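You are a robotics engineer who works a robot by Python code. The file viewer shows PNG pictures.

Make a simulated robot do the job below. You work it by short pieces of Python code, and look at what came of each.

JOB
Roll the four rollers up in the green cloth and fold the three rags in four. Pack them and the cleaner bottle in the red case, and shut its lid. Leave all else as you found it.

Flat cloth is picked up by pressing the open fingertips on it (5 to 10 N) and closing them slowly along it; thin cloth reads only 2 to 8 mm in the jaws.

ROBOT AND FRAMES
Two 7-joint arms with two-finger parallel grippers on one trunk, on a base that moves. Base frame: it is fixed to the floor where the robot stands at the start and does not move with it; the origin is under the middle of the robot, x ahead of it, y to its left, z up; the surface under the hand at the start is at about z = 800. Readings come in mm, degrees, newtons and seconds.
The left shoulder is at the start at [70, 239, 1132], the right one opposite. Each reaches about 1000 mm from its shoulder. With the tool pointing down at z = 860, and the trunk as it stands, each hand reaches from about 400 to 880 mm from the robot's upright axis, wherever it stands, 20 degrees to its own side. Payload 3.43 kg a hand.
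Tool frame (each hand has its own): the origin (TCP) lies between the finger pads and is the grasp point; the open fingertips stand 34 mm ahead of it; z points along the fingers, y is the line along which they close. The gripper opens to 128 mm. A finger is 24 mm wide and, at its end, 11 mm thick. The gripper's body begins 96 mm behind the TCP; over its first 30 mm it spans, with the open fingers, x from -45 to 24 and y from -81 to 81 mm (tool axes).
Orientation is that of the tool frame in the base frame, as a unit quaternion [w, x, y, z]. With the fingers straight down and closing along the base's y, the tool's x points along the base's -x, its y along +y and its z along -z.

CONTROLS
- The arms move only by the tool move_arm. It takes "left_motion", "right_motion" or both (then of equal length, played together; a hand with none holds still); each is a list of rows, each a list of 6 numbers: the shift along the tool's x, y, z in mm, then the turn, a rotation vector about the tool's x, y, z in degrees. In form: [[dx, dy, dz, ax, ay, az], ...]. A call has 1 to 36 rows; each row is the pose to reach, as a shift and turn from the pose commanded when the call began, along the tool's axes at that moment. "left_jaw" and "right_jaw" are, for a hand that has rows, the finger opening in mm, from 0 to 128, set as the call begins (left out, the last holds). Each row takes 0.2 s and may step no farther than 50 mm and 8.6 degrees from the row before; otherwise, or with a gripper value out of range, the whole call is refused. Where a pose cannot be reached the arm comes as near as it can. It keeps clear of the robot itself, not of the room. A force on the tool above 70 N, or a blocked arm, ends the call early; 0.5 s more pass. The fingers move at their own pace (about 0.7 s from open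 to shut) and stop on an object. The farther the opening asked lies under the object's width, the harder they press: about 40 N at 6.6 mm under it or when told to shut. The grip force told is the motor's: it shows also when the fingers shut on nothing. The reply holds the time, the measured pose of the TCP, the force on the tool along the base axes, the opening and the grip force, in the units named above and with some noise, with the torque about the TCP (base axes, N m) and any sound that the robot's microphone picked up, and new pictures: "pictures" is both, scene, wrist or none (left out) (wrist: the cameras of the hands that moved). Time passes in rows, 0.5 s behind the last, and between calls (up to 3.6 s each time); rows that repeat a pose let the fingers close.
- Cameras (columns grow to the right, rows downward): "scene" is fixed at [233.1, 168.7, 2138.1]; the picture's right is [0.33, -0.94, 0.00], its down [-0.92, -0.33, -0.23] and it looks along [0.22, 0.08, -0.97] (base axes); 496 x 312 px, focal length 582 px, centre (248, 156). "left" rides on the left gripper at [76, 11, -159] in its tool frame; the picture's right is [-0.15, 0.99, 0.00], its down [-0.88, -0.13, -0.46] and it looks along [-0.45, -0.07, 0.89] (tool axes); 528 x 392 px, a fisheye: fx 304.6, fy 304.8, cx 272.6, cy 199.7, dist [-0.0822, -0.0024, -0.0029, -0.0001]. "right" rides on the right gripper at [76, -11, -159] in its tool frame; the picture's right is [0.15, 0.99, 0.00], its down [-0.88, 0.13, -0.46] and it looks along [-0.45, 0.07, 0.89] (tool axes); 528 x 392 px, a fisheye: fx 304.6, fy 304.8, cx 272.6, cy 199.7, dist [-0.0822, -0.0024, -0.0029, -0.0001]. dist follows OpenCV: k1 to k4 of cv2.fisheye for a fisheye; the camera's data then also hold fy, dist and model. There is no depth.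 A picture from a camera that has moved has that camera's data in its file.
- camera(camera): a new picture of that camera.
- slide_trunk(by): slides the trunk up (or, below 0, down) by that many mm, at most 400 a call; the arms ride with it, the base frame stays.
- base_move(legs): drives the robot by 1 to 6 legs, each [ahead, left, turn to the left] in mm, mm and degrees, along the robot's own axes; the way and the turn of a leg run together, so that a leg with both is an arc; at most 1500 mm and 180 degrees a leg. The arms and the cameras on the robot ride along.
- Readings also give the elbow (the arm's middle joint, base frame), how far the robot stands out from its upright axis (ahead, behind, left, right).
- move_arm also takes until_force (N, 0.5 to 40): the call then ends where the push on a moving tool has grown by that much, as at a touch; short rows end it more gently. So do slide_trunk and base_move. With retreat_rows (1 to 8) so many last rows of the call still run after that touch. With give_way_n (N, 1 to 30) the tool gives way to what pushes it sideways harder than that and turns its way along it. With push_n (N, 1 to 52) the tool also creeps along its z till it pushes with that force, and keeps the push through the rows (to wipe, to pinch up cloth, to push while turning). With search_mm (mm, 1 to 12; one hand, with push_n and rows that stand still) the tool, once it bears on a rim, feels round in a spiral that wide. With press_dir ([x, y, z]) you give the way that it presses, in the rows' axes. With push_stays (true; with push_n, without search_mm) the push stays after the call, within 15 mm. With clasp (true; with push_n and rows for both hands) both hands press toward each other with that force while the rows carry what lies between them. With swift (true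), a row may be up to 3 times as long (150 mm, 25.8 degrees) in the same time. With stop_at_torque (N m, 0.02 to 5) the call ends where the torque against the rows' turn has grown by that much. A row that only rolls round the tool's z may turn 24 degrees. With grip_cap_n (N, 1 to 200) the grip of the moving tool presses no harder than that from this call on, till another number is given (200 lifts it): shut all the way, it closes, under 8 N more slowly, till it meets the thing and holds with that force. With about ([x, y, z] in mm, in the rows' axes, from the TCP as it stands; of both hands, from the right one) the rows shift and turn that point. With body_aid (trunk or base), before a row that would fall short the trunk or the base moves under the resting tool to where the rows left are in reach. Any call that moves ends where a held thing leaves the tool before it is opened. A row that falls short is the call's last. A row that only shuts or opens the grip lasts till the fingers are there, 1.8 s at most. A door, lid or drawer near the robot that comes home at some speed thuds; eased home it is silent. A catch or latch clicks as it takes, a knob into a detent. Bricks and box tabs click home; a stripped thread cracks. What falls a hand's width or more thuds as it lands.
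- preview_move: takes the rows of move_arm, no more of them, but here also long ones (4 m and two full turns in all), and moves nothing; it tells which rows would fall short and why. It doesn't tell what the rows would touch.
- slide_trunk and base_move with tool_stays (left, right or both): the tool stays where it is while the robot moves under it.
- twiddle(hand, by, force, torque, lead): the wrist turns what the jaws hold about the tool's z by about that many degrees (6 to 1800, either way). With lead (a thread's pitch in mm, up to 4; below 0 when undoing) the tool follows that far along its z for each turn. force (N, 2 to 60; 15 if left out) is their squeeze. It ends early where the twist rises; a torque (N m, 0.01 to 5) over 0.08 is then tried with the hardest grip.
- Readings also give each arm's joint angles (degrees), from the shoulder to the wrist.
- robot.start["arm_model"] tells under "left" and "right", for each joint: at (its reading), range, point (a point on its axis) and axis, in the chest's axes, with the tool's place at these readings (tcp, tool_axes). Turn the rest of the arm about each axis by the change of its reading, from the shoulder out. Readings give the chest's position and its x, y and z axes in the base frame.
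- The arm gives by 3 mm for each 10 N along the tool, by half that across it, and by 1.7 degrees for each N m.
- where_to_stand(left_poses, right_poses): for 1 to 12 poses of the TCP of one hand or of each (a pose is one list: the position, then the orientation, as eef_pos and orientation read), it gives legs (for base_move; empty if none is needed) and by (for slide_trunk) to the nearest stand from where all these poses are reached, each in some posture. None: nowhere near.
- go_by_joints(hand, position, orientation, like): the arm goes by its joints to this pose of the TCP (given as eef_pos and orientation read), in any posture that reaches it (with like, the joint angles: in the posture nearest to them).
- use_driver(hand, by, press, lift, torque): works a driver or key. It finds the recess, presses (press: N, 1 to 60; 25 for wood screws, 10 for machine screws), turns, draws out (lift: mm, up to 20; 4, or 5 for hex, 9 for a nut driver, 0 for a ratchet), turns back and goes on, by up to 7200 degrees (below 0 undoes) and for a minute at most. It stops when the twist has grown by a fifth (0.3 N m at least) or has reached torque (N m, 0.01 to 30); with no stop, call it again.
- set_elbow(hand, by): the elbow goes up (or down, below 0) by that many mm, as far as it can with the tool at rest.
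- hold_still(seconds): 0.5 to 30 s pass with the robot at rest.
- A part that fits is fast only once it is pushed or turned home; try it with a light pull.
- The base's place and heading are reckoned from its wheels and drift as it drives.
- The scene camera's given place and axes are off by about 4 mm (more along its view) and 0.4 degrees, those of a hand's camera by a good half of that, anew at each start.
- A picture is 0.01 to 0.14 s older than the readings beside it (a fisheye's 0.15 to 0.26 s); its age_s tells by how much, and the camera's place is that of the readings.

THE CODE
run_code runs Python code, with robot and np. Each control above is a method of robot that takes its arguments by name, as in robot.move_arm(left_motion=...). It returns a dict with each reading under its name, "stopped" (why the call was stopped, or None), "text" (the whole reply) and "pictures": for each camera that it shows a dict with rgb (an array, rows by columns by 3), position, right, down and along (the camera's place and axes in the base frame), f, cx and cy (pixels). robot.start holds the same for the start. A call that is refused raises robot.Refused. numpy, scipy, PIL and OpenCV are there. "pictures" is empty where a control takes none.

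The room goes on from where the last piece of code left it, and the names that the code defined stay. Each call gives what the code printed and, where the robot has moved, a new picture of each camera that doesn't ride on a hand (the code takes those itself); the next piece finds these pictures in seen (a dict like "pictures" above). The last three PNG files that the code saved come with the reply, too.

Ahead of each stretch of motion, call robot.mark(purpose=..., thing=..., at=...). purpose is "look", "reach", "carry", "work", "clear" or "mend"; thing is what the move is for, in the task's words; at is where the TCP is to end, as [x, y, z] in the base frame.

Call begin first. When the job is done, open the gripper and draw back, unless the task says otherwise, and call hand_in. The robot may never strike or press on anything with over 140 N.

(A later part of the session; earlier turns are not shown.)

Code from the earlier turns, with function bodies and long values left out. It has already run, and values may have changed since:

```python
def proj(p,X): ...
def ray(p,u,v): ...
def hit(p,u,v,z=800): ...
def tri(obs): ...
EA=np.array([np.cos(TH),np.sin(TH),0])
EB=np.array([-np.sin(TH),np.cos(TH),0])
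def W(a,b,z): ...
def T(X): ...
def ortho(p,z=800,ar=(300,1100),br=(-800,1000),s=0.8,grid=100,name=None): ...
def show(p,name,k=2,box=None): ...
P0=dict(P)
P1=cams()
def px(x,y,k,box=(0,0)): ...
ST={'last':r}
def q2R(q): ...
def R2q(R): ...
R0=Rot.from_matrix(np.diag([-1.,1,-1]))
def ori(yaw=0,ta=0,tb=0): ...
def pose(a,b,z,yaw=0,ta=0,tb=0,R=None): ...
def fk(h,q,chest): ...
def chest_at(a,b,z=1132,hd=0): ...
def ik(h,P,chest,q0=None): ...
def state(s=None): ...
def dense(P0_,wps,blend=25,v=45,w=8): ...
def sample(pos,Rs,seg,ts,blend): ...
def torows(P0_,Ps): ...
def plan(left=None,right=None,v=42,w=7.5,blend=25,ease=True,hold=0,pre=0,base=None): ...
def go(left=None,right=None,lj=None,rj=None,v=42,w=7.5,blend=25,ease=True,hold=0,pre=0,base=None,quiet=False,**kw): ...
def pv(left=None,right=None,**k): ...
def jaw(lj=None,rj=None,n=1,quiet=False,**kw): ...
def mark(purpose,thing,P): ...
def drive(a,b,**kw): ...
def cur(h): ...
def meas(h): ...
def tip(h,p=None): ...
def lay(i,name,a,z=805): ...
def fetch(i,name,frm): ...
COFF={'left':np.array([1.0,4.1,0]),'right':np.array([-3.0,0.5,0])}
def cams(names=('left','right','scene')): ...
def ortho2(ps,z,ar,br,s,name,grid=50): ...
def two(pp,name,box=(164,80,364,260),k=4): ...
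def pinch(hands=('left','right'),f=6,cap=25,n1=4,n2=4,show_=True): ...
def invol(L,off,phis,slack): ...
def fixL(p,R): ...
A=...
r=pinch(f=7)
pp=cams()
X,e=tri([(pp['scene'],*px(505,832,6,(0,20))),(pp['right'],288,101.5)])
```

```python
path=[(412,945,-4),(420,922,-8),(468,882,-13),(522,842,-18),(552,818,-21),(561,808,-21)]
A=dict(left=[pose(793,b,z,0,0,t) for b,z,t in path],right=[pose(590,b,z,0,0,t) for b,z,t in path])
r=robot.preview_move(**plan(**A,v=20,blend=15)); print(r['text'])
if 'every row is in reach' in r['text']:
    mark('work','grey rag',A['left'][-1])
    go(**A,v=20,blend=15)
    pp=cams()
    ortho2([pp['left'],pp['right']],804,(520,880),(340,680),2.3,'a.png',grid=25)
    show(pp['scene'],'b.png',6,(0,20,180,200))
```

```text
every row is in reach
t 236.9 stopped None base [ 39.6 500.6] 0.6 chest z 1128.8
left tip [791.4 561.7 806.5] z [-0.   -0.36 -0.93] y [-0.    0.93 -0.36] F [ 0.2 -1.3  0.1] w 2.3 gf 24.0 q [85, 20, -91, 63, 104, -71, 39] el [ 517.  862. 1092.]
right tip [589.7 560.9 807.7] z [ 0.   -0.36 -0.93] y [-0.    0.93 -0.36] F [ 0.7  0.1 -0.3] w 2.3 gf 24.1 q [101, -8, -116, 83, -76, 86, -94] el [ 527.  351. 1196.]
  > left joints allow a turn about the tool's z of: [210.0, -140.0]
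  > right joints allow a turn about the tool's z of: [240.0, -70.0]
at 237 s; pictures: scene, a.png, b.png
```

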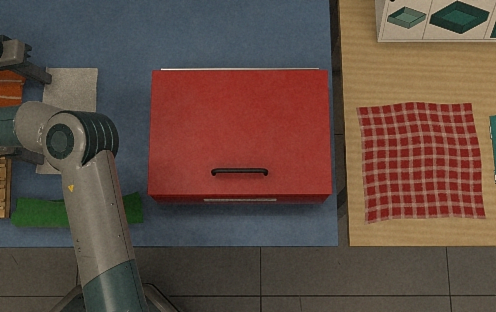

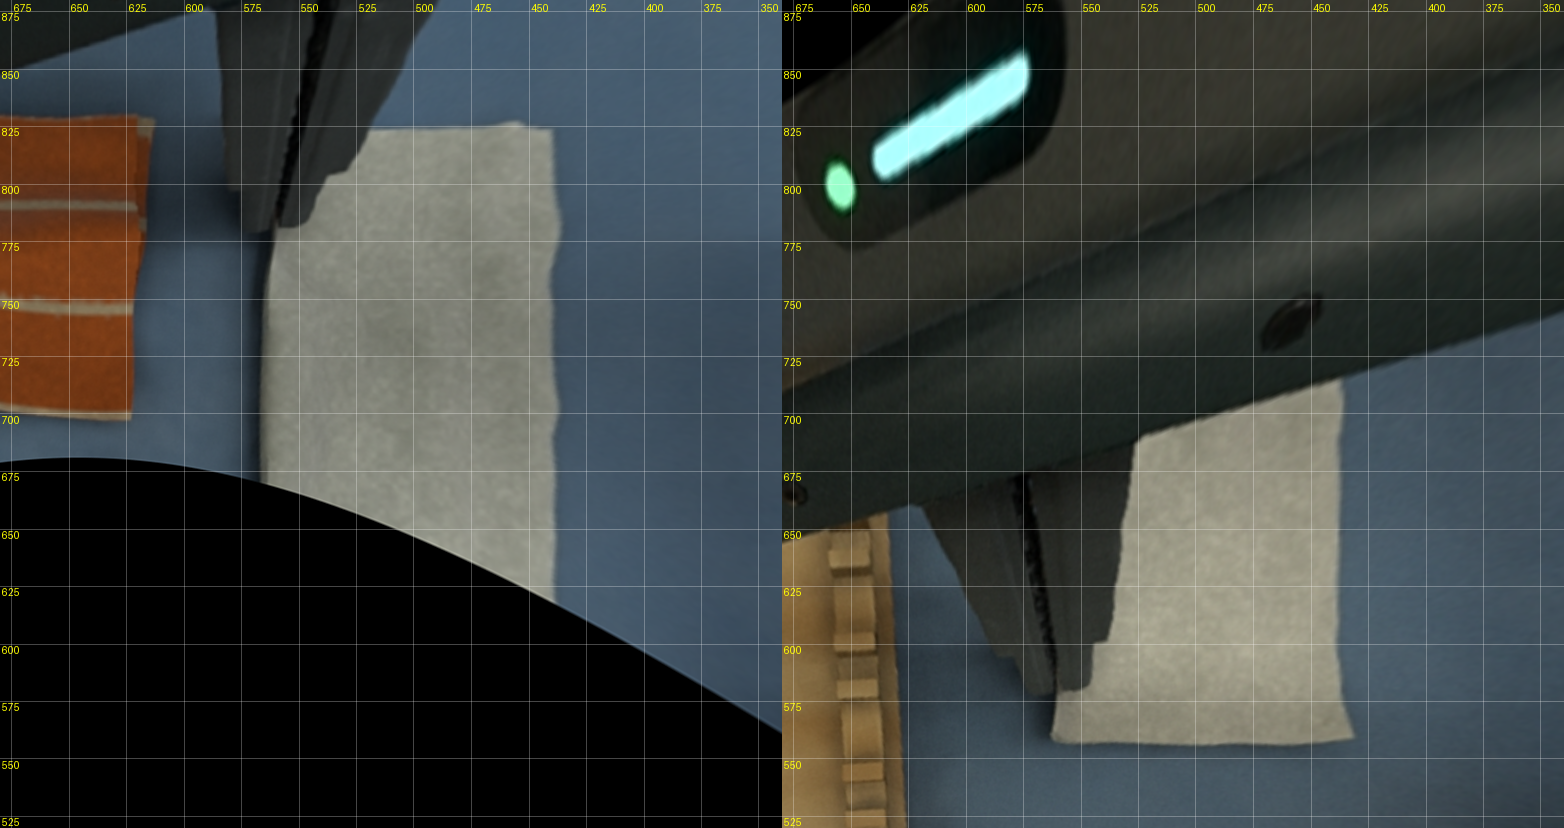

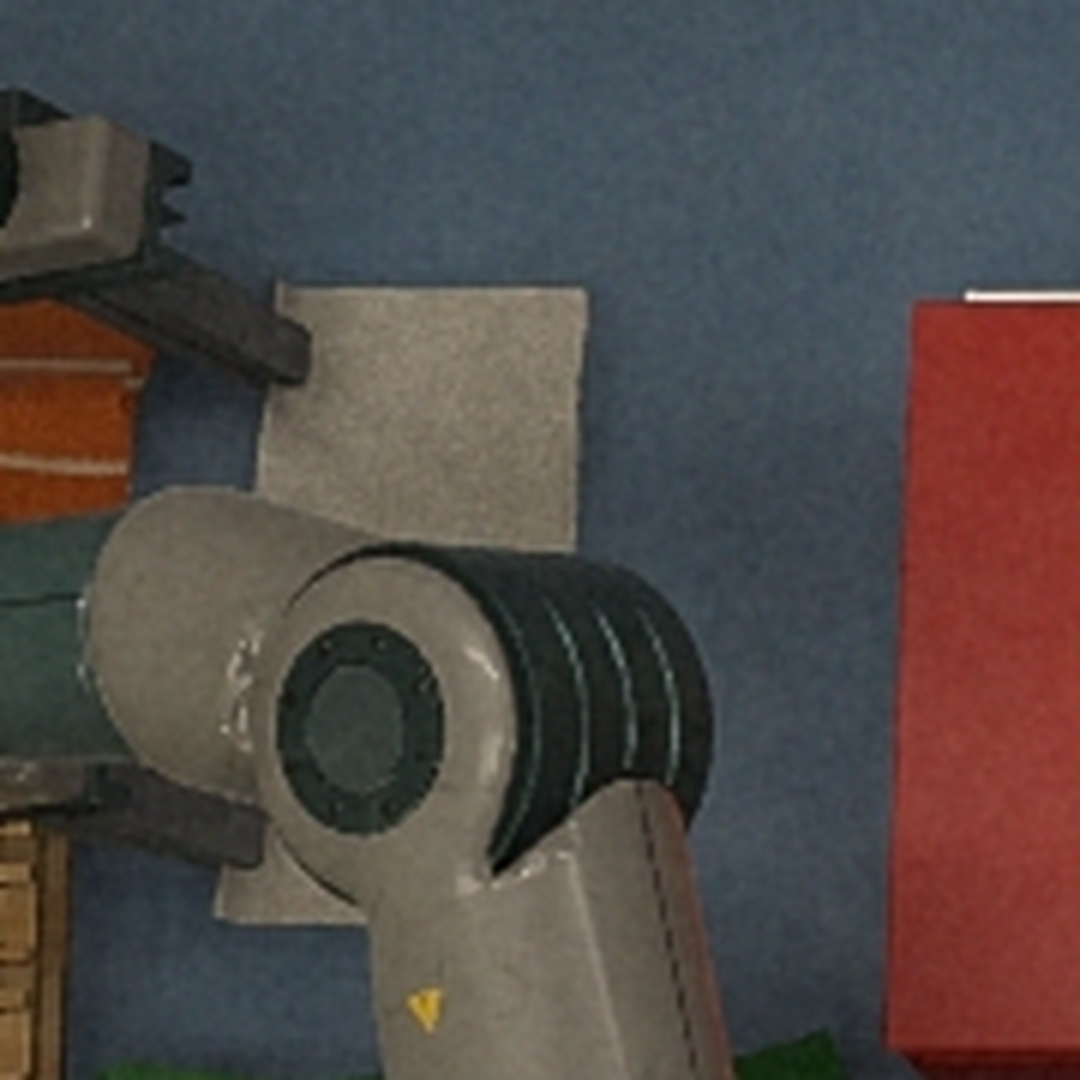

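```python
mark('clear','grey rag',pose(791,585,840,0,0,-12))
go(left=[pose(792,577,809,0,0,-19),pose(792,586,838,0,0,-13)],right=[pose(590,577,809,0,0,-19),pose(590,586,838,0,0,-13)],lj=10,rj=10,v=15,pre=1,blend=8,quiet=True,grip_cap_n=200)
mark('reach','grey rag',pose(690,506,803,-90))
A=dict(left=[pose(790,585,880,-5,0,-6),pose(760,560,890,-40,0,0),pose(715,525,885,-75),pose(690,506,870,-90)],right=[pose(575,480,920,-10,0,-4),pose(550,375,1040,-45),pose(540,240,1070,-78),pose(535,150,1070,-90)])
r=robot.preview_move(**plan(**A,blend=40)); print(r['text'])
if 'every row is in reach' in r['text']:
    go(**A,lj=36,rj=36,blend=40)
    pp=cams()
    ortho(pp['left'],804,(530,850),(400,620),3.3,25,'a.png')
    show(pp['right'],'b.png',2.5,(60,0,460,300))
```

```text
every row is in reach
t 243.6 stopped None base [ 39.6 500.6] 0.6 chest z 1132.3
left tip [689.2 505.7 869.9] z [-0.    0.01 -1.  ] y [ 1. -0. -0.] F [-0.2 -0.6  0.5] w 36.3 gf 0.1 q [95, 12, -96, 82, 95, -86, -22] el [ 531.  805. 1166.]
right tip [ 535.   148.8 1068.8] z [-0.  0. -1.] y [ 1.  0. -0.] F [ 0.3 -0.2  0.2] w 36.3 gf 0.0 q [136, 59, -116, 114, -64, 95, -39] el [ 296.  -90. 1297.]
  > left joints allow a turn about the tool's z of: [150.0, -210.0]
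  > right joints allow a turn about the tool's z of: [220.0, -130.0]
at 244 s; pictures: scene, a.png, b.png
```

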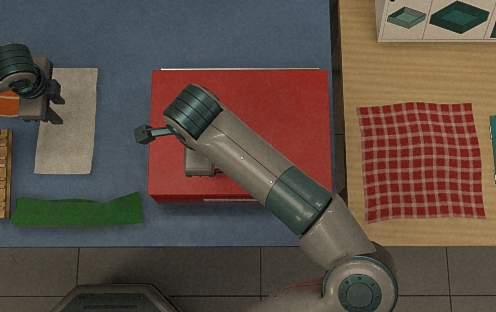

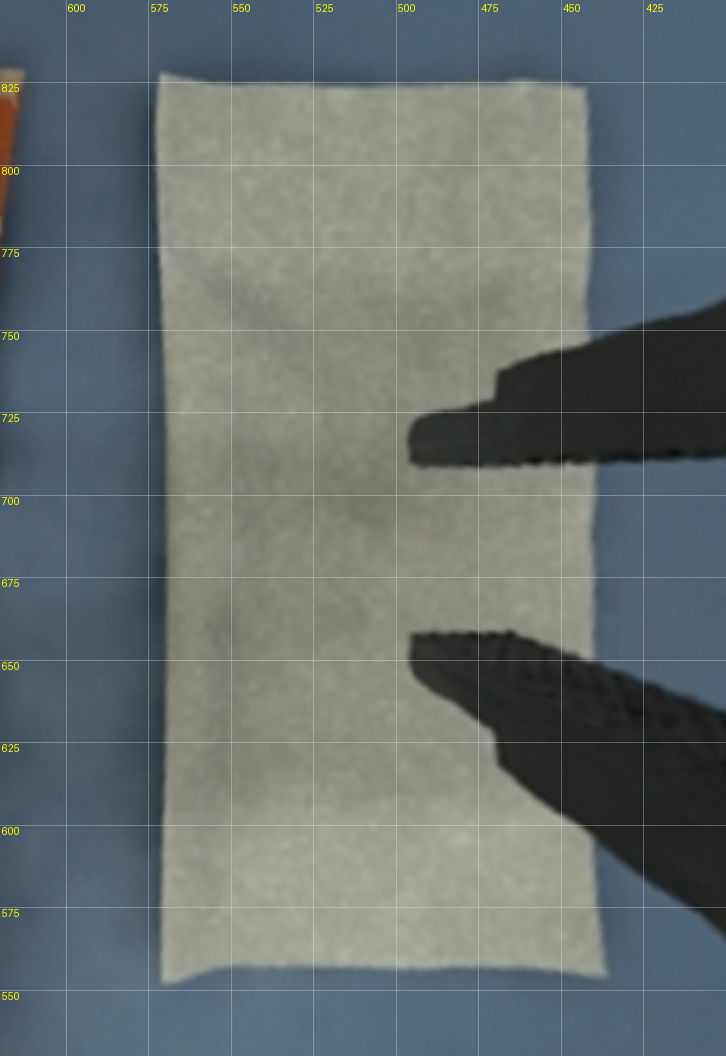

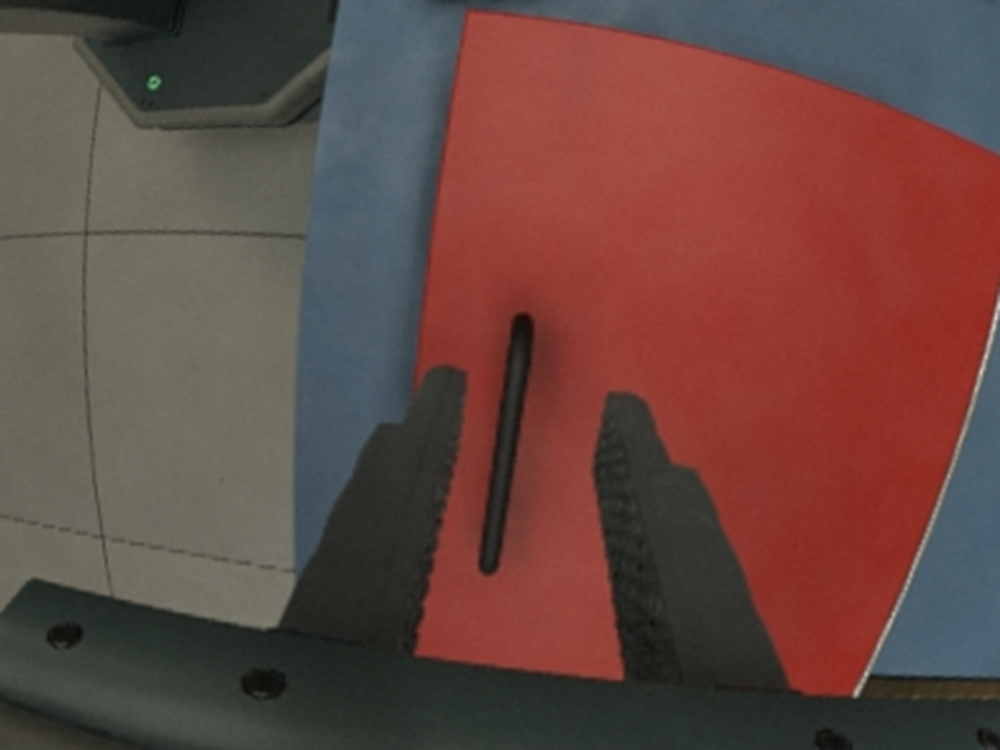

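```python
PH=dict(pp)
go(left=[pose(690,505,805.5,-90)],v=28,quiet=True)
mark('work','grey rag',pose(735,505,811,-90,-20))
r=pinch(('left',),f=8)
pp=cams(('left',)); show(pp['left'],'a.png',2.5,(60,0,460,300))
if r['left_gripper_width']>2.6:
    go(left=[pose(690,505,900,-90),pose(675,505,945,-90),pose(590,505,945,-90,-8)],v=22,blend=30)
    pp=cams(); show(pp['left'],'b.png',2.5,(60,0,460,300));show(pp['scene'],'c.png',6,(0,40,160,200))
```

```text
pressed [(array([690.2, 504.3, 802.5]), 9.4)] None
t 248.0 stopped None base [ 39.6 500.6] 0.6 chest z 1129.9
left tip [690.7 504.  802.6] z [ 0.   -0.01 -1.  ] y [1. 0. 0.] F [-0.5 -0.2  8.2] w 2.3 gf 24.8 q [90, 12, -99, 81, 91, -80, -22] el [ 532.  805. 1126.]
right tip [ 534.8  148.5 1068.7] z [-0.  0. -1.] y [ 1.  0. -0.] F [0.5 0.  0.1] w 36.3 gf 0.0 q [136, 59, -116, 113, -64, 95, -39] el [ 296.  -90. 1296.]
  > left joints allow a turn about the tool's z of: [150.0, -190.0]
at 248 s; pictures: scene, a.png
```

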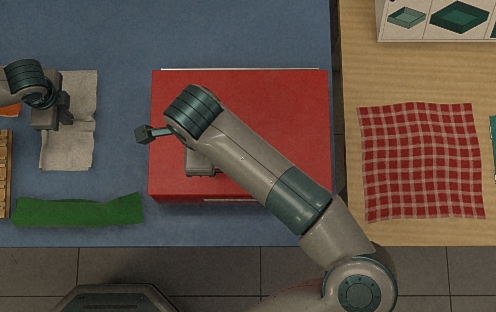

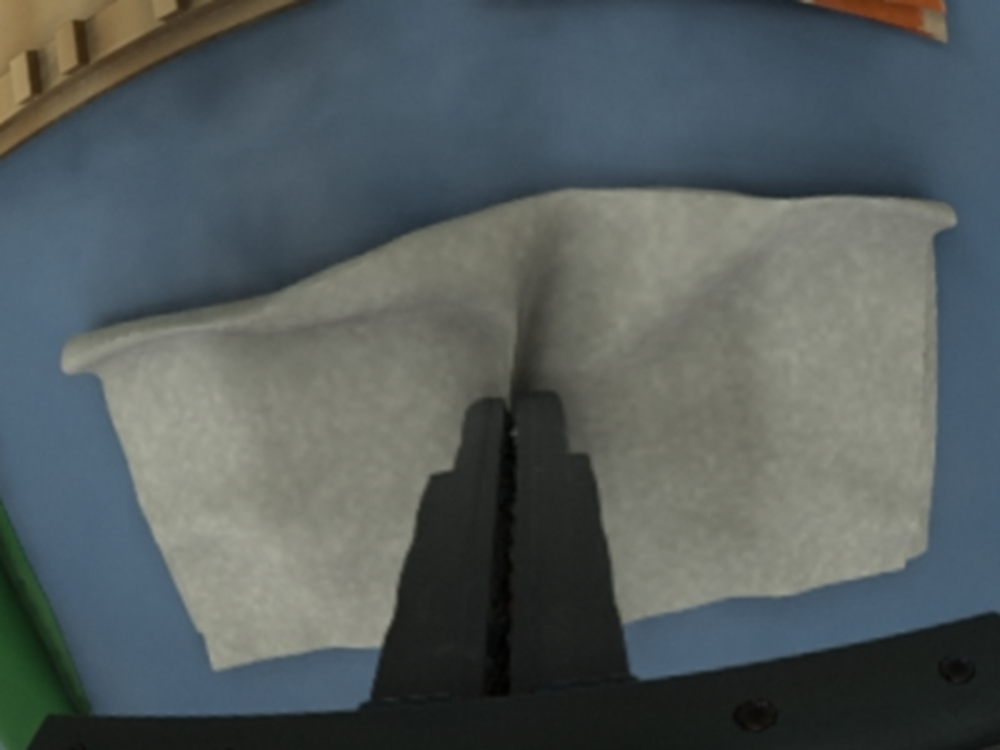

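```python
mark('mend','grey rag',pose(690,505,802,-90))
r=robot.move_arm(left_motion=[[0]*6]*3,push_n=5,left_jaw=38);ST['last']=r;state()
go(left=[pose(690,505,813,-90)],v=12,quiet=True,grip_cap_n=200)
pp=cams(('left',)); ortho(pp['left'],804,(530,850),(400,620),3.3,25,'a.png')
```

```text
t 248.9 stopped None base [ 39.6 500.6] 0.6 chest z 1129.9
left tip [690.6 504.  802.6] z [ 0.   -0.01 -1.  ] y [1. 0. 0.] F [1.5 0.3 6.7] w 37.6 gf 0.2 q [90, 12, -99, 81, 91, -80, -22] el [ 532.  805. 1126.]
right tip [ 534.9  148.8 1068.8] z [-0.  0. -1.] y [ 1.  0. -0.] F [ 0.3 -0.2  0.2] w 36.3 gf 0.1 q [136, 59, -116, 113, -64, 95, -39] el [ 296.  -90. 1296.]
  > left joints allow a turn about the tool's z of: [150.0, -190.0]
at 250 s; pictures: scene, a.png
```

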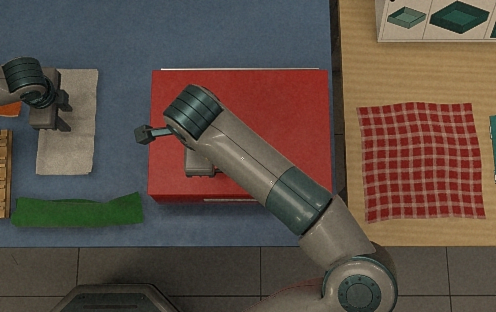

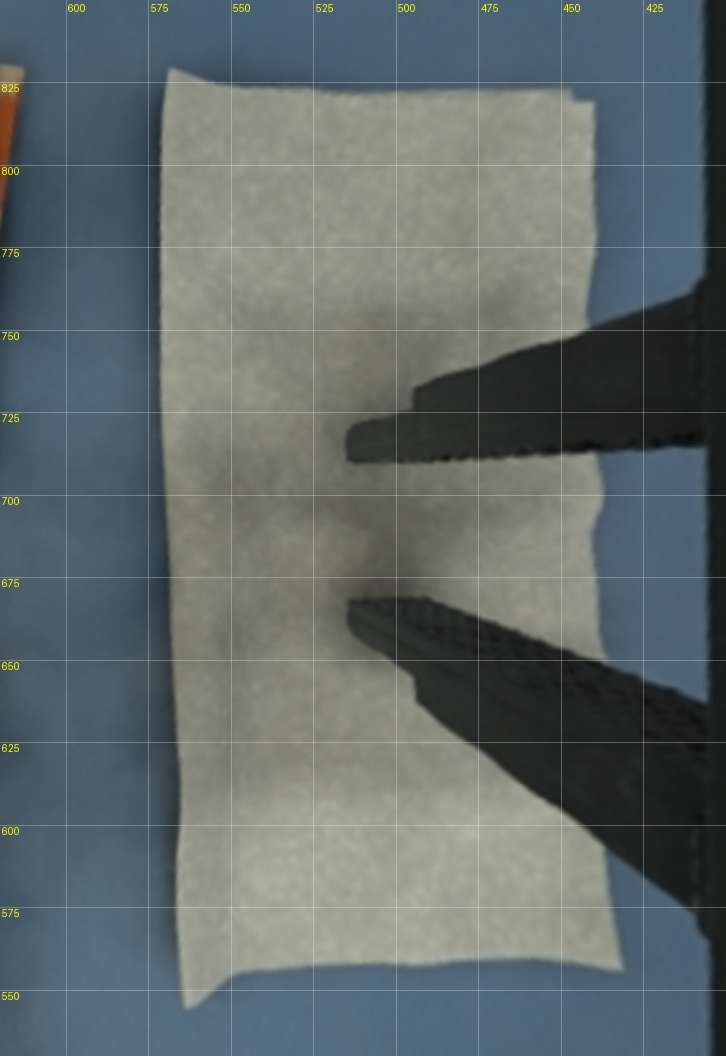

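```python
go(left=[pose(690,506,805,-90)],lj=48,v=8,pre=1,quiet=True)
mark('work','grey rag',pose(735,505,811,-90,-20))
r=pinch(('left',),f=10,cap=7)
pp=cams(('left',)); show(pp['left'],'a.png',2.5,(60,0,460,300))
```

```text
pressed [(array([690. , 505.9, 802.5]), 12.3)] None
t 256.4 stopped None base [ 39.6 500.6] 0.6 chest z 1129.9
left tip [690.1 505.6 802.5] z [ 0.  0. -1.] y [ 1.   -0.01  0.  ] F [-0.6  0.3 10. ] w 3.4 gf 9.3 q [90, 12, -98, 81, 91, -81, -22] el [ 531.  804. 1124.]
right tip [ 534.6  148.8 1069. ] z [-0.  0. -1.] y [ 1.  0. -0.] F [ 0.4 -0.1  0.4] w 36.3 gf 0.1 q [136, 59, -116, 113, -64, 95, -39] el [ 296.  -89. 1296.]
  > left joints allow a turn about the tool's z of: [140.0, -190.0]
at 256 s; pictures: scene, a.png
```

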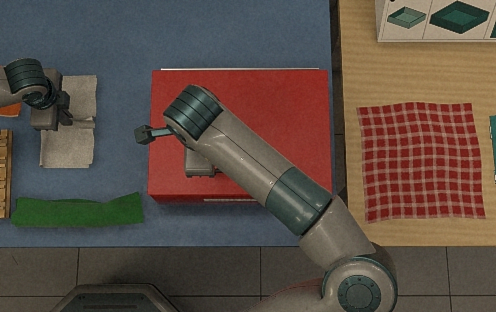

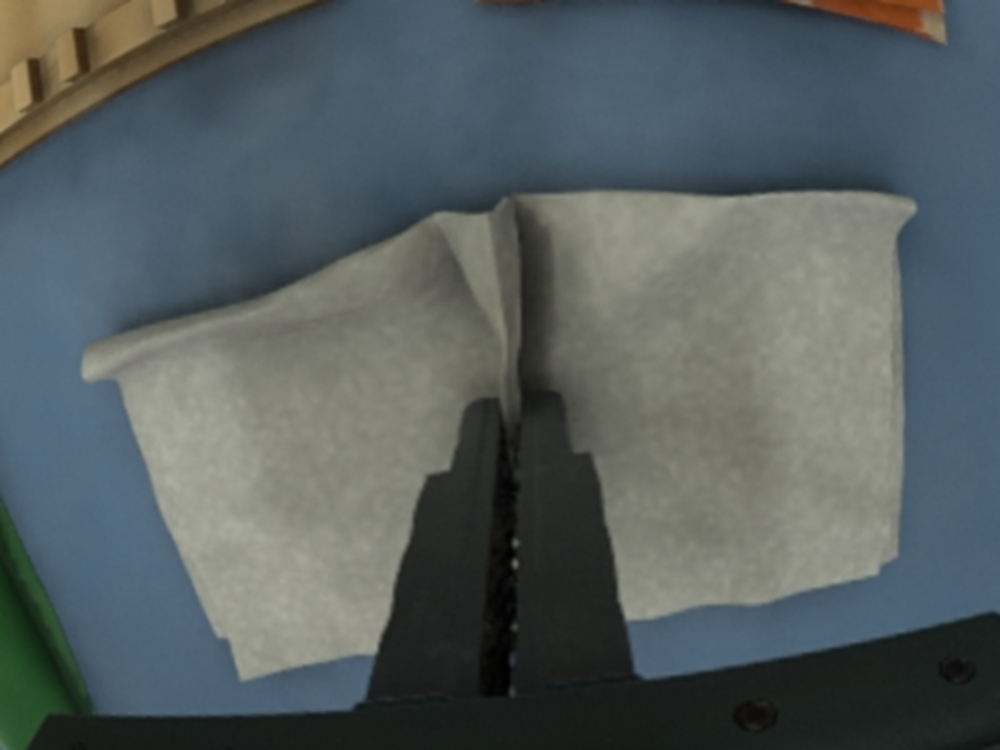

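```python
r=jaw(lj=0,n=2,grip_cap_n=25)
if r['left_gripper_width']>2.6:
    go(left=[pose(690,505,900,-90),pose(675,505,945,-90),pose(590,505,945,-90,-8)],v=22,blend=30)
    pp=cams(); show(pp['left'],'b.png',2.5,(60,0,460,300));show(pp['scene'],'c.png',6,(0,40,160,200))
```

```text
t 256.9 stopped None base [ 39.6 500.6] 0.6 chest z 1129.9
left tip [690.1 505.6 802.5] z [ 0.  0. -1.] y [ 1.   -0.01  0.  ] F [-0.8  0.3  9. ] w 3.0 gf 23.0 q [90, 12, -98, 81, 91, -82, -22] el [ 531.  804. 1124.]
right tip [ 534.7  148.8 1068.9] z [-0.  0. -1.] y [ 1.  0. -0.] F [0.3 0.1 0.4] w 36.3 gf 0.1 q [136, 59, -116, 113, -64, 95, -39] el [ 296.  -89. 1296.]
  > left joints allow a turn about the tool's z of: [140.0, -190.0]
t 259.8 stopped None base [ 39.6 500.6] 0.6 chest z 1129.7
left tip [590.2 505.2 944.4] z [-0.14  0.   -0.99] y [ 0.99  0.   -0.14] F [-0.  -0.1 -0.1] w 3.0 gf 22.2 q [100, 16, -90, 94, 107, -93, -12] el [ 522.  828. 1201.]
right tip [ 535.1  148.8 1068.8] z [-0.  0. -1.] y [ 1.  0. -0.] F [ 0.4 -0.3  0. ] w 36.3 gf 0.0 q [136, 59, -116, 113, -64, 95, -39] el [ 296.  -90. 1296.]
  > left joints allow a turn about the tool's z of: [160.0, -220.0]
at 260 s; pictures: scene, b.png, c.png
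```

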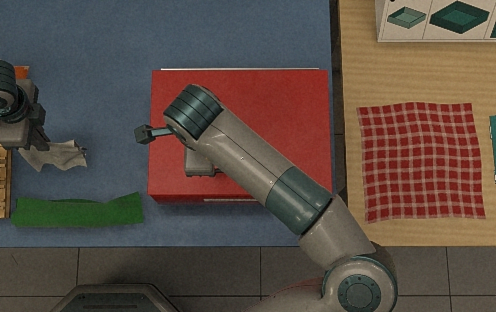

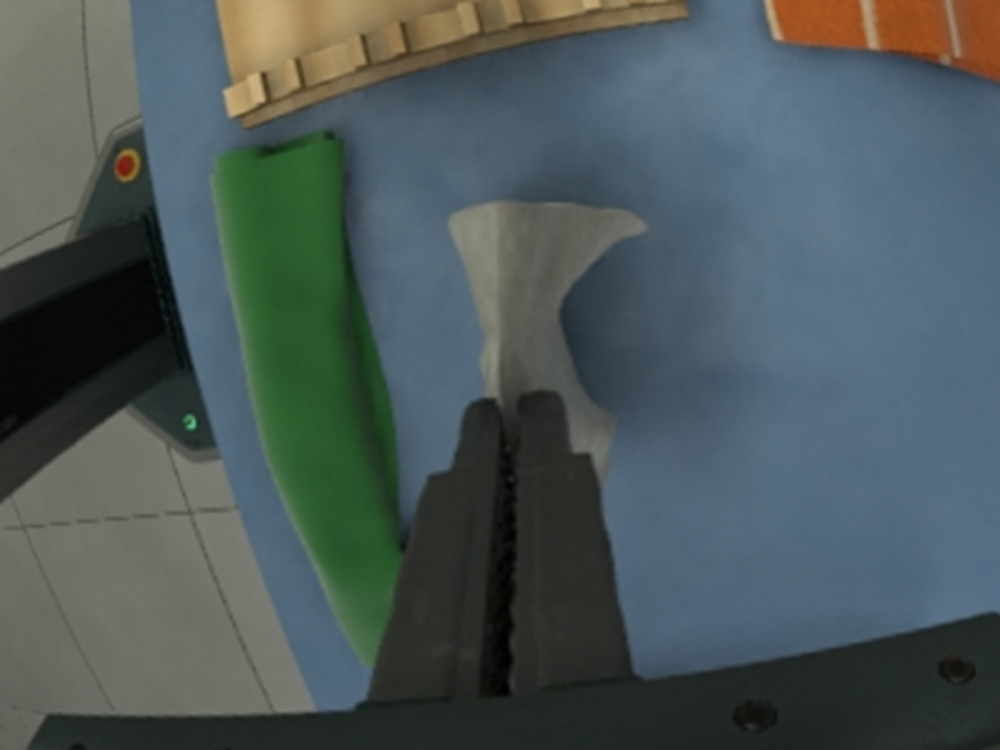

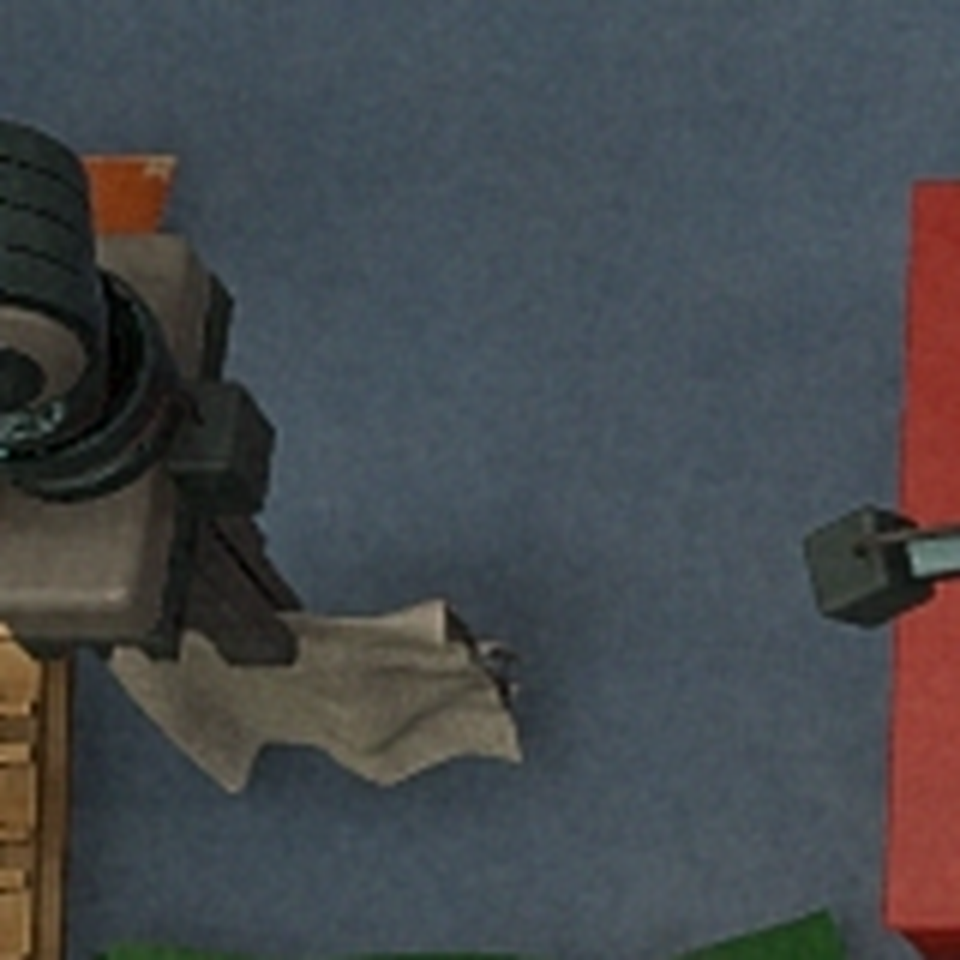

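```python
path=[(598,917,-10),(655,884,-15),(710,842,-19),(738,819,-21),(747,810,-21)]
A=dict(left=[pose(a,505,z,-90,t) for a,z,t in path])
pv(**A,v=20)
go(**A,v=20,blend=15)
pp=cams(); ortho(pp['left'],806,(560,830),(400,620),3.5,25,'a.png')
mark('clear','grey rag',pose(775,510,890,-90,-5))
go(left=[pose(765,505,812,-90,-17),pose(778,505,838,-90,-12),pose(765,520,900,-90,-3)],lj=12,v=20,pre=1,blend=10,grip_cap_n=200)
pp=cams(); ortho(pp['left'],806,(560,830),(400,620),3.5,25,'b.png');show(pp['scene'],'c.png',6,(0,40,160,200))
```

```text
left hand would fall short: row 12 (row 12: the arm is stretched; short by 9.0 mm and 0.0 degrees; no clear posture reaches the last pose from here; it does with the base 100.0 mm ahead and 0.0 to the left; it does with the tool turned by [10.0, -28.0, 0.0] degrees about the base axes; with body_aid the robot looks for a place from which the rows are in reach)
t 265.0 stopped None base [ 39.6 500.6] 0.6 chest z 1130.1
left tip [742.9 504.  815.7] z [-0.36 -0.   -0.93] y [ 0.93  0.   -0.36] F [-1.1 -0.   1.6] w 3.0 gf 23.0 q [86, -11, -95, 17, 103, -103, -62] el [ 521.  632. 1099.]
right tip [ 535.2  148.9 1068.7] z [-0.  0. -1.] y [ 1.  0. -0.] F [ 0.3 -0.3 -0.2] w 36.3 gf 0.0 q [136, 59, -115, 114, -64, 95, -39] el [ 296.  -89. 1296.]
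  > left hand out of reach, approached as far as the arm can: row 12 (row 12: the arm is stretched; short by 10.0 mm and 0.0 degrees)
  > left joints allow a turn about the tool's z of: [110.0, -240.0]
t 267.4 stopped None base [ 39.6 500.6] 0.6 chest z 1129.8
left tip [762.  520.  900.2] z [-0.05 -0.   -1.  ] y [ 1.   -0.01 -0.05] F [-0.1 -0.3 -0.3] w 12.2 gf 0.1 q [96, 7, -96, 58, 100, -91, -40] el [ 534.  762. 1174.]
right tip [ 535.3  148.8 1068.7] z [-0.  0. -1.] y [ 1.  0. -0.] F [ 0.6 -0.2  0.1] w 36.3 gf 0.0 q [136, 59, -115, 113, -64, 95, -39] el [ 296.  -90. 1296.]
  > left joints allow a turn about the tool's z of: [130.0, -230.0]
at 267 s; pictures: scene, a.png, b.png, c.png
```

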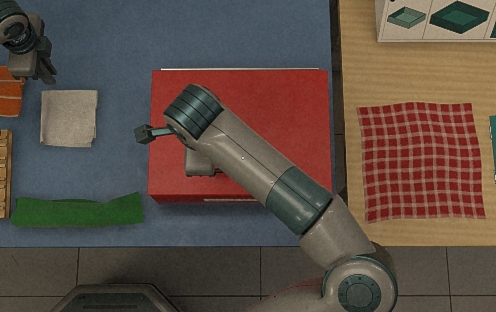

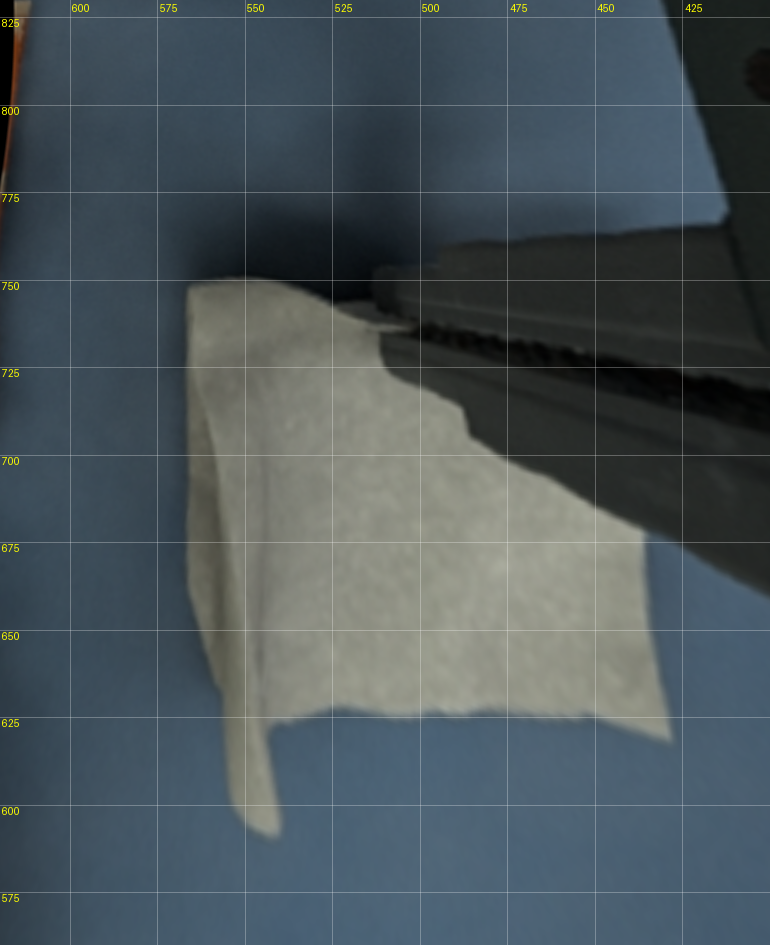

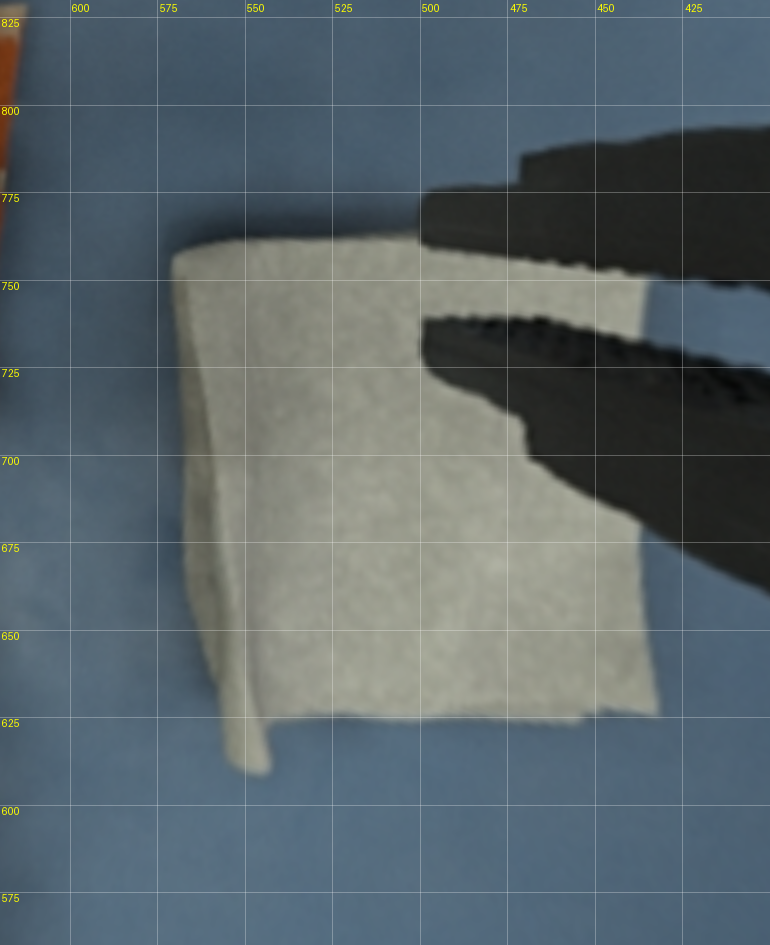

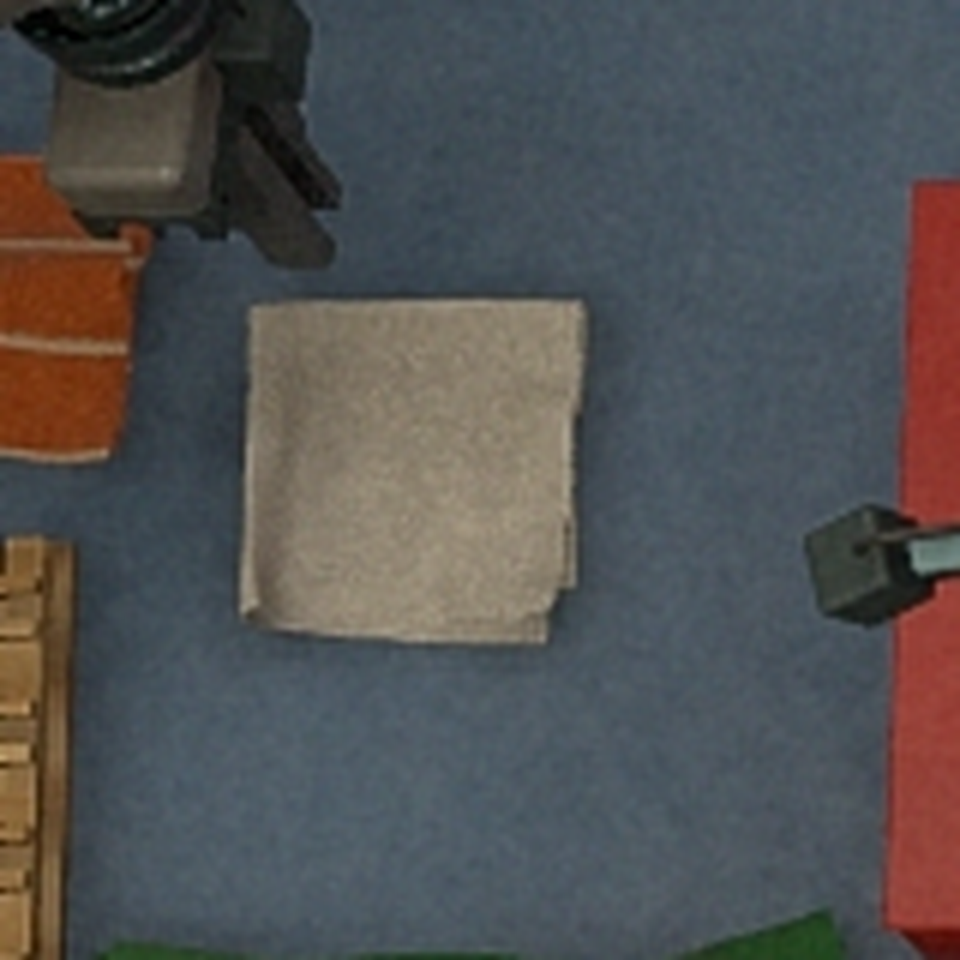

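```python
P1R=dict(P1['right']); P1R['position']=P1R['position']+ori(-0.4).apply(COFF['right'])
P0L=fixL(P0['left'],R0)
show(P1R,'a.png',12,(35,0,135,45))
show(P0L,'b.png',12,(35,95,115,170))
show(pp['right'],'c.png',6,(210,110,320,250))
PH=dict(pp)
```

```text
at 267 s; pictures: a.png, b.png, c.png
```

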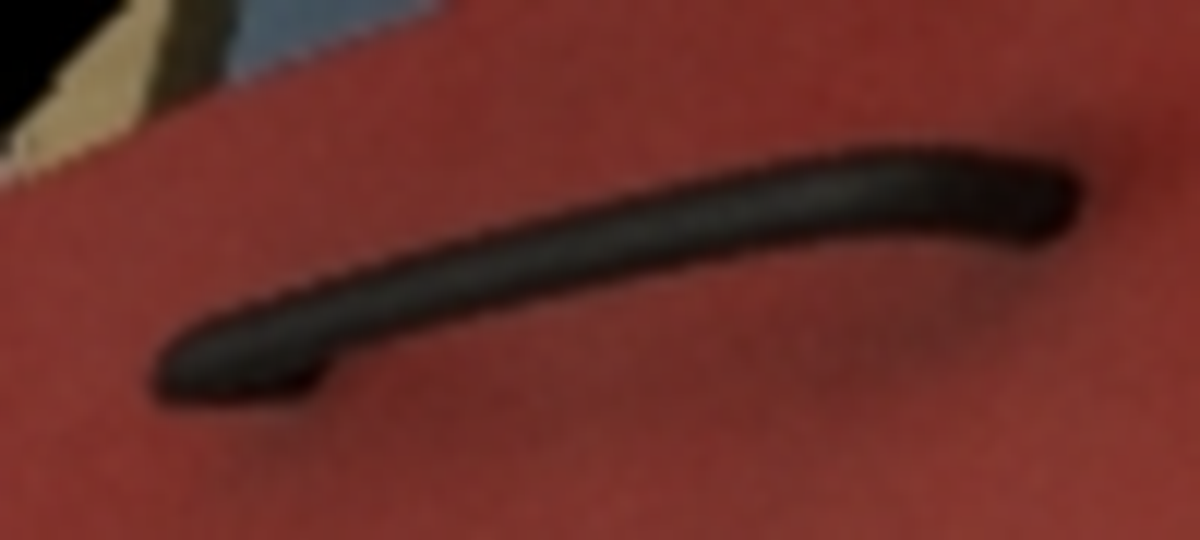

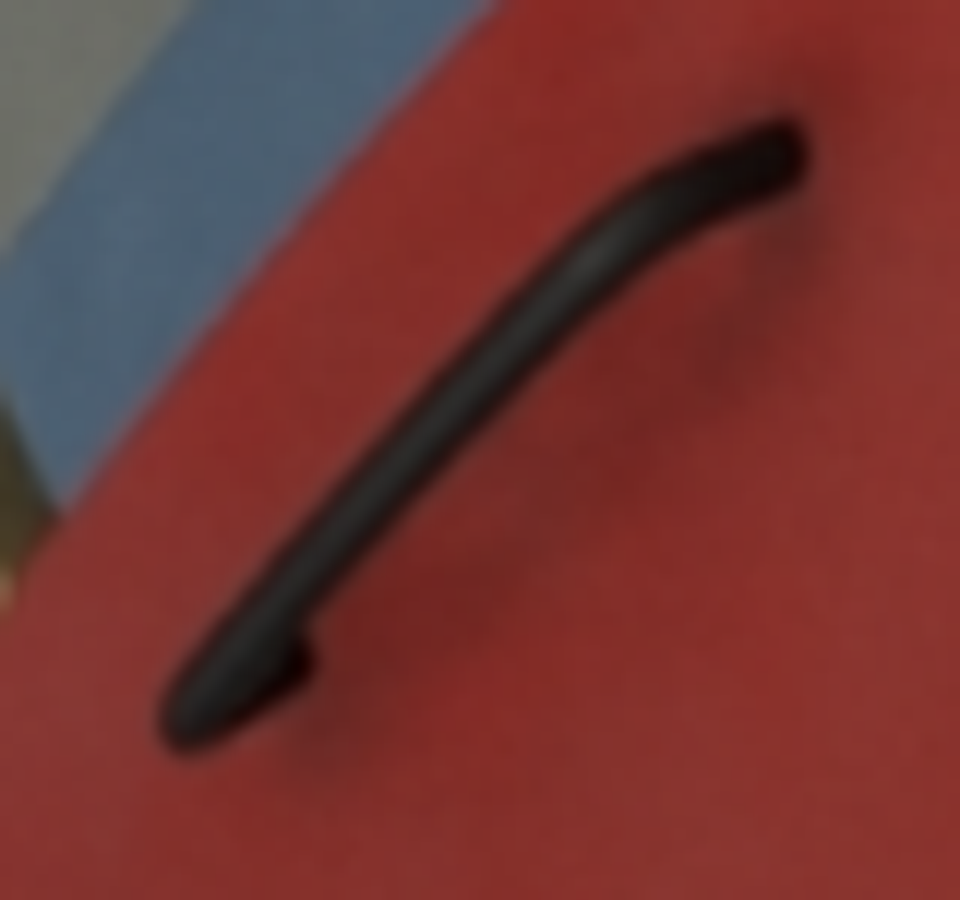

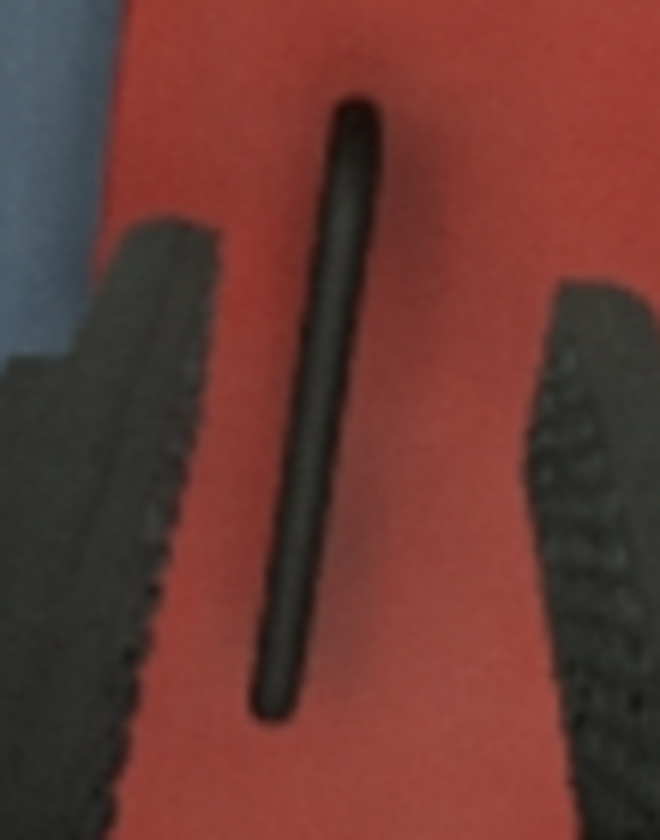

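```python
HR=PH['right']
X,e=tri([(P1R,*px(1045,200,12,(35,0))),(P0L,*px(775,155,12,(35,95))),(HR,*px(357,120,6,(210,110)))]);print('left foot',T(X).round(1),e)
X,e=tri([(P1R,*px(290,365,12,(35,0))),(P0L,*px(280,660,12,(35,95)))]);print('right foot',T(X).round(1),e)
def az(p,u,v):
    o=T(p['position']);d=ray(p,u,v);d=np.array([d@EA,d@EB,d[2]]);return o,d
def lineaz(obs):
    A=[];b=[]
    for p,u,v in obs:
        o,d=az(p,u,v); n=np.array([d[2],-d[0]]);n/=np.linalg.norm(n);A.append(n);b.append(n@o[[0,2]])
    return np.linalg.lstsq(np.array(A),np.array(b),rcond=None)[0].round(1)
print('bar',lineaz([(P1R,*px(600,240,12,(35,0))),(P0L,*px(420,445,12,(35,95))),(HR,*px(312,430,6,(210,110)))]))
print('bar',lineaz([(P1R,*px(600,240,12,(35,0))),(HR,*px(312,430,6,(210,110)))]))
for z in (930,935,940,945):
    print(z,'FL',T(hit(HR,*px(467,11,2.5,(60,0)),z)).round(1),T(hit(P0L,*px(329,41,2),z)).round(1),'BL',T(hit(P0L,*px(544,397,2),z)).round(1),T(hit(P1R,*px(430,415,2),z)).round(1),'hinge',T(hit(HR,*px(935,530,2.5,(60,0)),z)).round(1),'BR',T(hit(P1R,*px(27,356,2),z)).round(1))
```

```text
left foot [527.9 146.2 939.2] [array([-1.1,  2.2]), array([-0.3,  1.2]), array([-3.4, -2.4])]
right foot [518.6  -4.4 896.9] [array([-0.2,  0.1]), array([ 0.1, -0.2])]
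bar [530.6 990.5]
bar [ 530.8 1003.7]
930 FL [486.4 284.4 930. ] [481.2 285.2 930. ] BL [761.2 287.4 930. ] [762.1 284.3 930. ] hinge [778.1  71.  930. ] BR [ 763.1 -111.1  930. ]
935 FL [486.9 283.4 935. ] [482.8 286.4 935. ] BL [759.  288.6 935. ] [759.3 285.  935. ] hinge [774.3  73.3 935. ] BR [ 760.3 -104.4  935. ]
940 FL [487.5 282.5 940. ] [484.4 287.6 940. ] BL [756.8 289.8 940. ] [756.5 285.7 940. ] hinge [770.5  75.5 940. ] BR [757.4 -97.7 940. ]
945 FL [488.1 281.6 945. ] [486.1 288.9 945. ] BL [754.5 291.  945. ] [753.6 286.5 945. ] hinge [766.7  77.8 945. ] BR [754.6 -91.  945. ]
at 267 s; pictures: none, as the robot has not moved
```

```python
P0R=dict(P0['right']); P0R['position']=P0R['position']+R0.apply(COFF['right'])
def barz(p,f1,f2,bar,z0=942):
    F1=T(hit(p,*f1,z0));F2=T(hit(p,*f2,z0)); o,d=az(p,*bar)
    n=np.array([F2[1]-F1[1],-(F2[0]-F1[0]),0]); t=n@(F1-o)/(n@d); print(F1.round(1),F2.round(1),(o+t*d).round(1))
barz(P0L,px(772,155,12,(35,95)),px(277,660,12,(35,95)),px(420,445,12,(35,95)))
barz(P1R,px(1040,200,12,(35,0)),px(288,362,12,(35,0)),px(600,240,12,(35,0)))
barz(P0['scene'],px(235,135,10,(190,160)),px(760,135,10,(190,160)),px(500,105,10,(190,160)))
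show(P0R,'a.png',12,(420,0,520,30))
X,e=tri([(P0L,*px(772,155,12,(35,95))),(P0R,*px(994,19,2))]);print('left foot',T(X).round(1),e)
for z in (960,970,980): print(z,T(hit(HR,*px(312,430,6,(210,110)),z)).round(1),T(hit(HR,*px(272,705,6,(210,110)),z)).round(1))
```

```text
[527.2 149.1 942. ] [527.6  37.9 942. ] [527.3 101.6 967.7]
[525.5 148.2 942. ] [525.   37.1 942. ] [525.3 110.8 972. ]
[523.3 154.4 942. ] [523.3  44.3 942. ] [523.3  98.4 972.3]
left foot [526.9 154.7 951.3] [array([-0.8, -1.2]), array([0.2, 1.3])]
960 [531.8  91.  960. ] [531.7  32.1 960. ]
970 [531.5  95.3 970. ] [531.5  38.4 970. ]
980 [531.3  99.7 980. ] [531.2  44.7 980. ]
at 267 s; pictures: a.png
```

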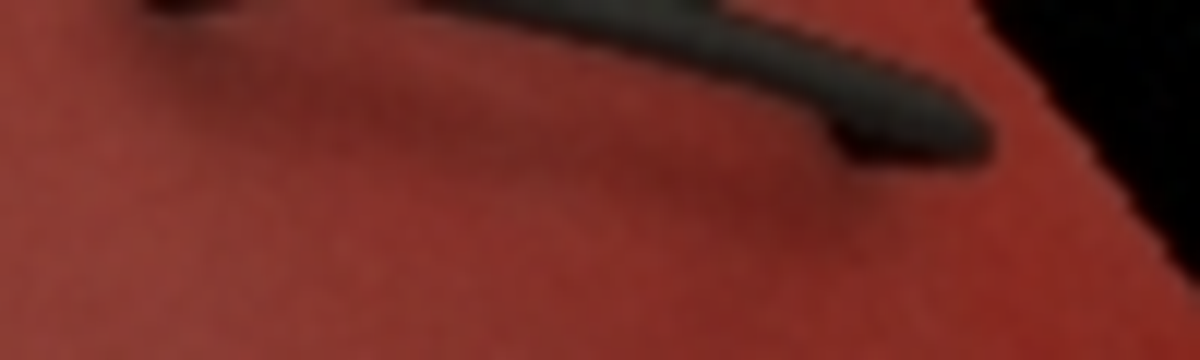

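```python
HG=np.array([764,941.]); BAR=np.array([531.5,970.])
def lidpose(th,ta,b=113,depth=9,hg=None,bar=None):
    hg=HG if hg is None else hg; bar=BAR if bar is None else bar
    v=bar-hg; t=np.radians(th); c,s=np.cos(t),np.sin(t)
    q=hg+np.array([c*v[0]+s*v[1],-s*v[0]+c*v[1]])
    tz=np.array([np.sin(np.radians(ta)),-np.cos(np.radians(ta))]); q=q+depth*tz
    return pose(q[0],b,q[1],-90,ta)
for base,z in [((80,500),1312),((120,500),1312),((120,450),1340)]:
    ch=chest_at(*base,z=z); q=np.array(ST['last']['right_joint angles'],float)
    for th,ta in [(0,0),(30,-5),(60,-8),(90,-10),(100,-15),(105,-18)]:
        P=lidpose(th,ta); q,e,el=ik('right',P,ch,q); print(base,th,tip('right',P).round(0),q,e,el)
```

```text
(80, 500) 0 [532. 113. 961.] [ 110.   68. -129.  125.  -96.   69.  -35.] 0.0 [ 327. -127. 1354.]
(80, 500) 30 [ 576.  113. 1073.] [ 119.   63. -123.  114.  -77.   82.  -44.] 0.0 [ 350. -107. 1402.]
(80, 500) 60 [ 672.  113. 1148.] [ 119.   51. -119.   91.  -68.   91.  -56.] 0.0 [ 415.  -51. 1439.]
(80, 500) 90 [ 791.  113. 1165.] [ 110.   33. -117.   53.  -65.   98.  -74.] 0.0 [ 506.   52. 1427.]
(80, 500) 100 [ 831.  113. 1156.] [ 100.   15. -117.   10.  -66.  110.  -96.] 3.7 [ 567.  179. 1371.]
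(80, 500) 105 [ 849.  113. 1150.] [  99.   15. -117.   10.  -67.  108.  -96.] 25.5 [ 568.  183. 1366.]
(120, 500) 0 [532. 113. 961.] [ 111.   73. -131.  132.  -99.   71.  -32.] 0.0 [ 338. -140. 1346.]
(120, 500) 30 [ 576.  113. 1073.] [ 121.   67. -124.  122.  -79.   83.  -40.] 0.0 [ 363. -122. 1395.]
(120, 500) 60 [ 672.  113. 1148.] [ 121.   55. -119.   99.  -68.   91.  -51.] 0.0 [ 428.  -73. 1437.]
(120, 500) 90 [ 791.  113. 1165.] [ 113.   39. -117.   67.  -65.   96.  -67.] 0.0 [ 516.   12. 1437.]
(120, 500) 100 [ 831.  113. 1156.] [ 107.   29. -117.   44.  -64.  103.  -79.] 0.0 [ 564.   78. 1413.]
(120, 500) 105 [ 849.  113. 1150.] [ 101.   20. -118.   21.  -64.  110.  -91.] 0.0 [ 597.  145. 1381.]
(120, 450) 0 [532. 113. 961.] [ 103.   65. -128.  133. -104.   68.  -20.] 0.0 [ 394. -165. 1366.]
(120, 450) 30 [ 576.  113. 1073.] [ 114.   62. -120.  124.  -81.   79.  -32.] 0.0 [ 404. -152. 1417.]
(120, 450) 60 [ 672.  113. 1148.] [ 116.   52. -115.  103.  -70.   88.  -44.] 0.0 [ 455. -107. 1452.]
(120, 450) 90 [ 791.  113. 1165.] [ 110.   38. -113.   71.  -67.   94.  -61.] 0.0 [ 530.  -26. 1449.]
(120, 450) 100 [ 831.  113. 1156.] [ 104.   28. -113.   50.  -65.  101.  -71.] 0.0 [ 571.   35. 1426.]
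(120, 450) 105 [ 849.  113. 1150.] [ 101.   21. -113.   33.  -65.  106.  -80.] 0.0 [ 596.   88. 1404.]
at 267 s; pictures: none, as the robot has not moved
```

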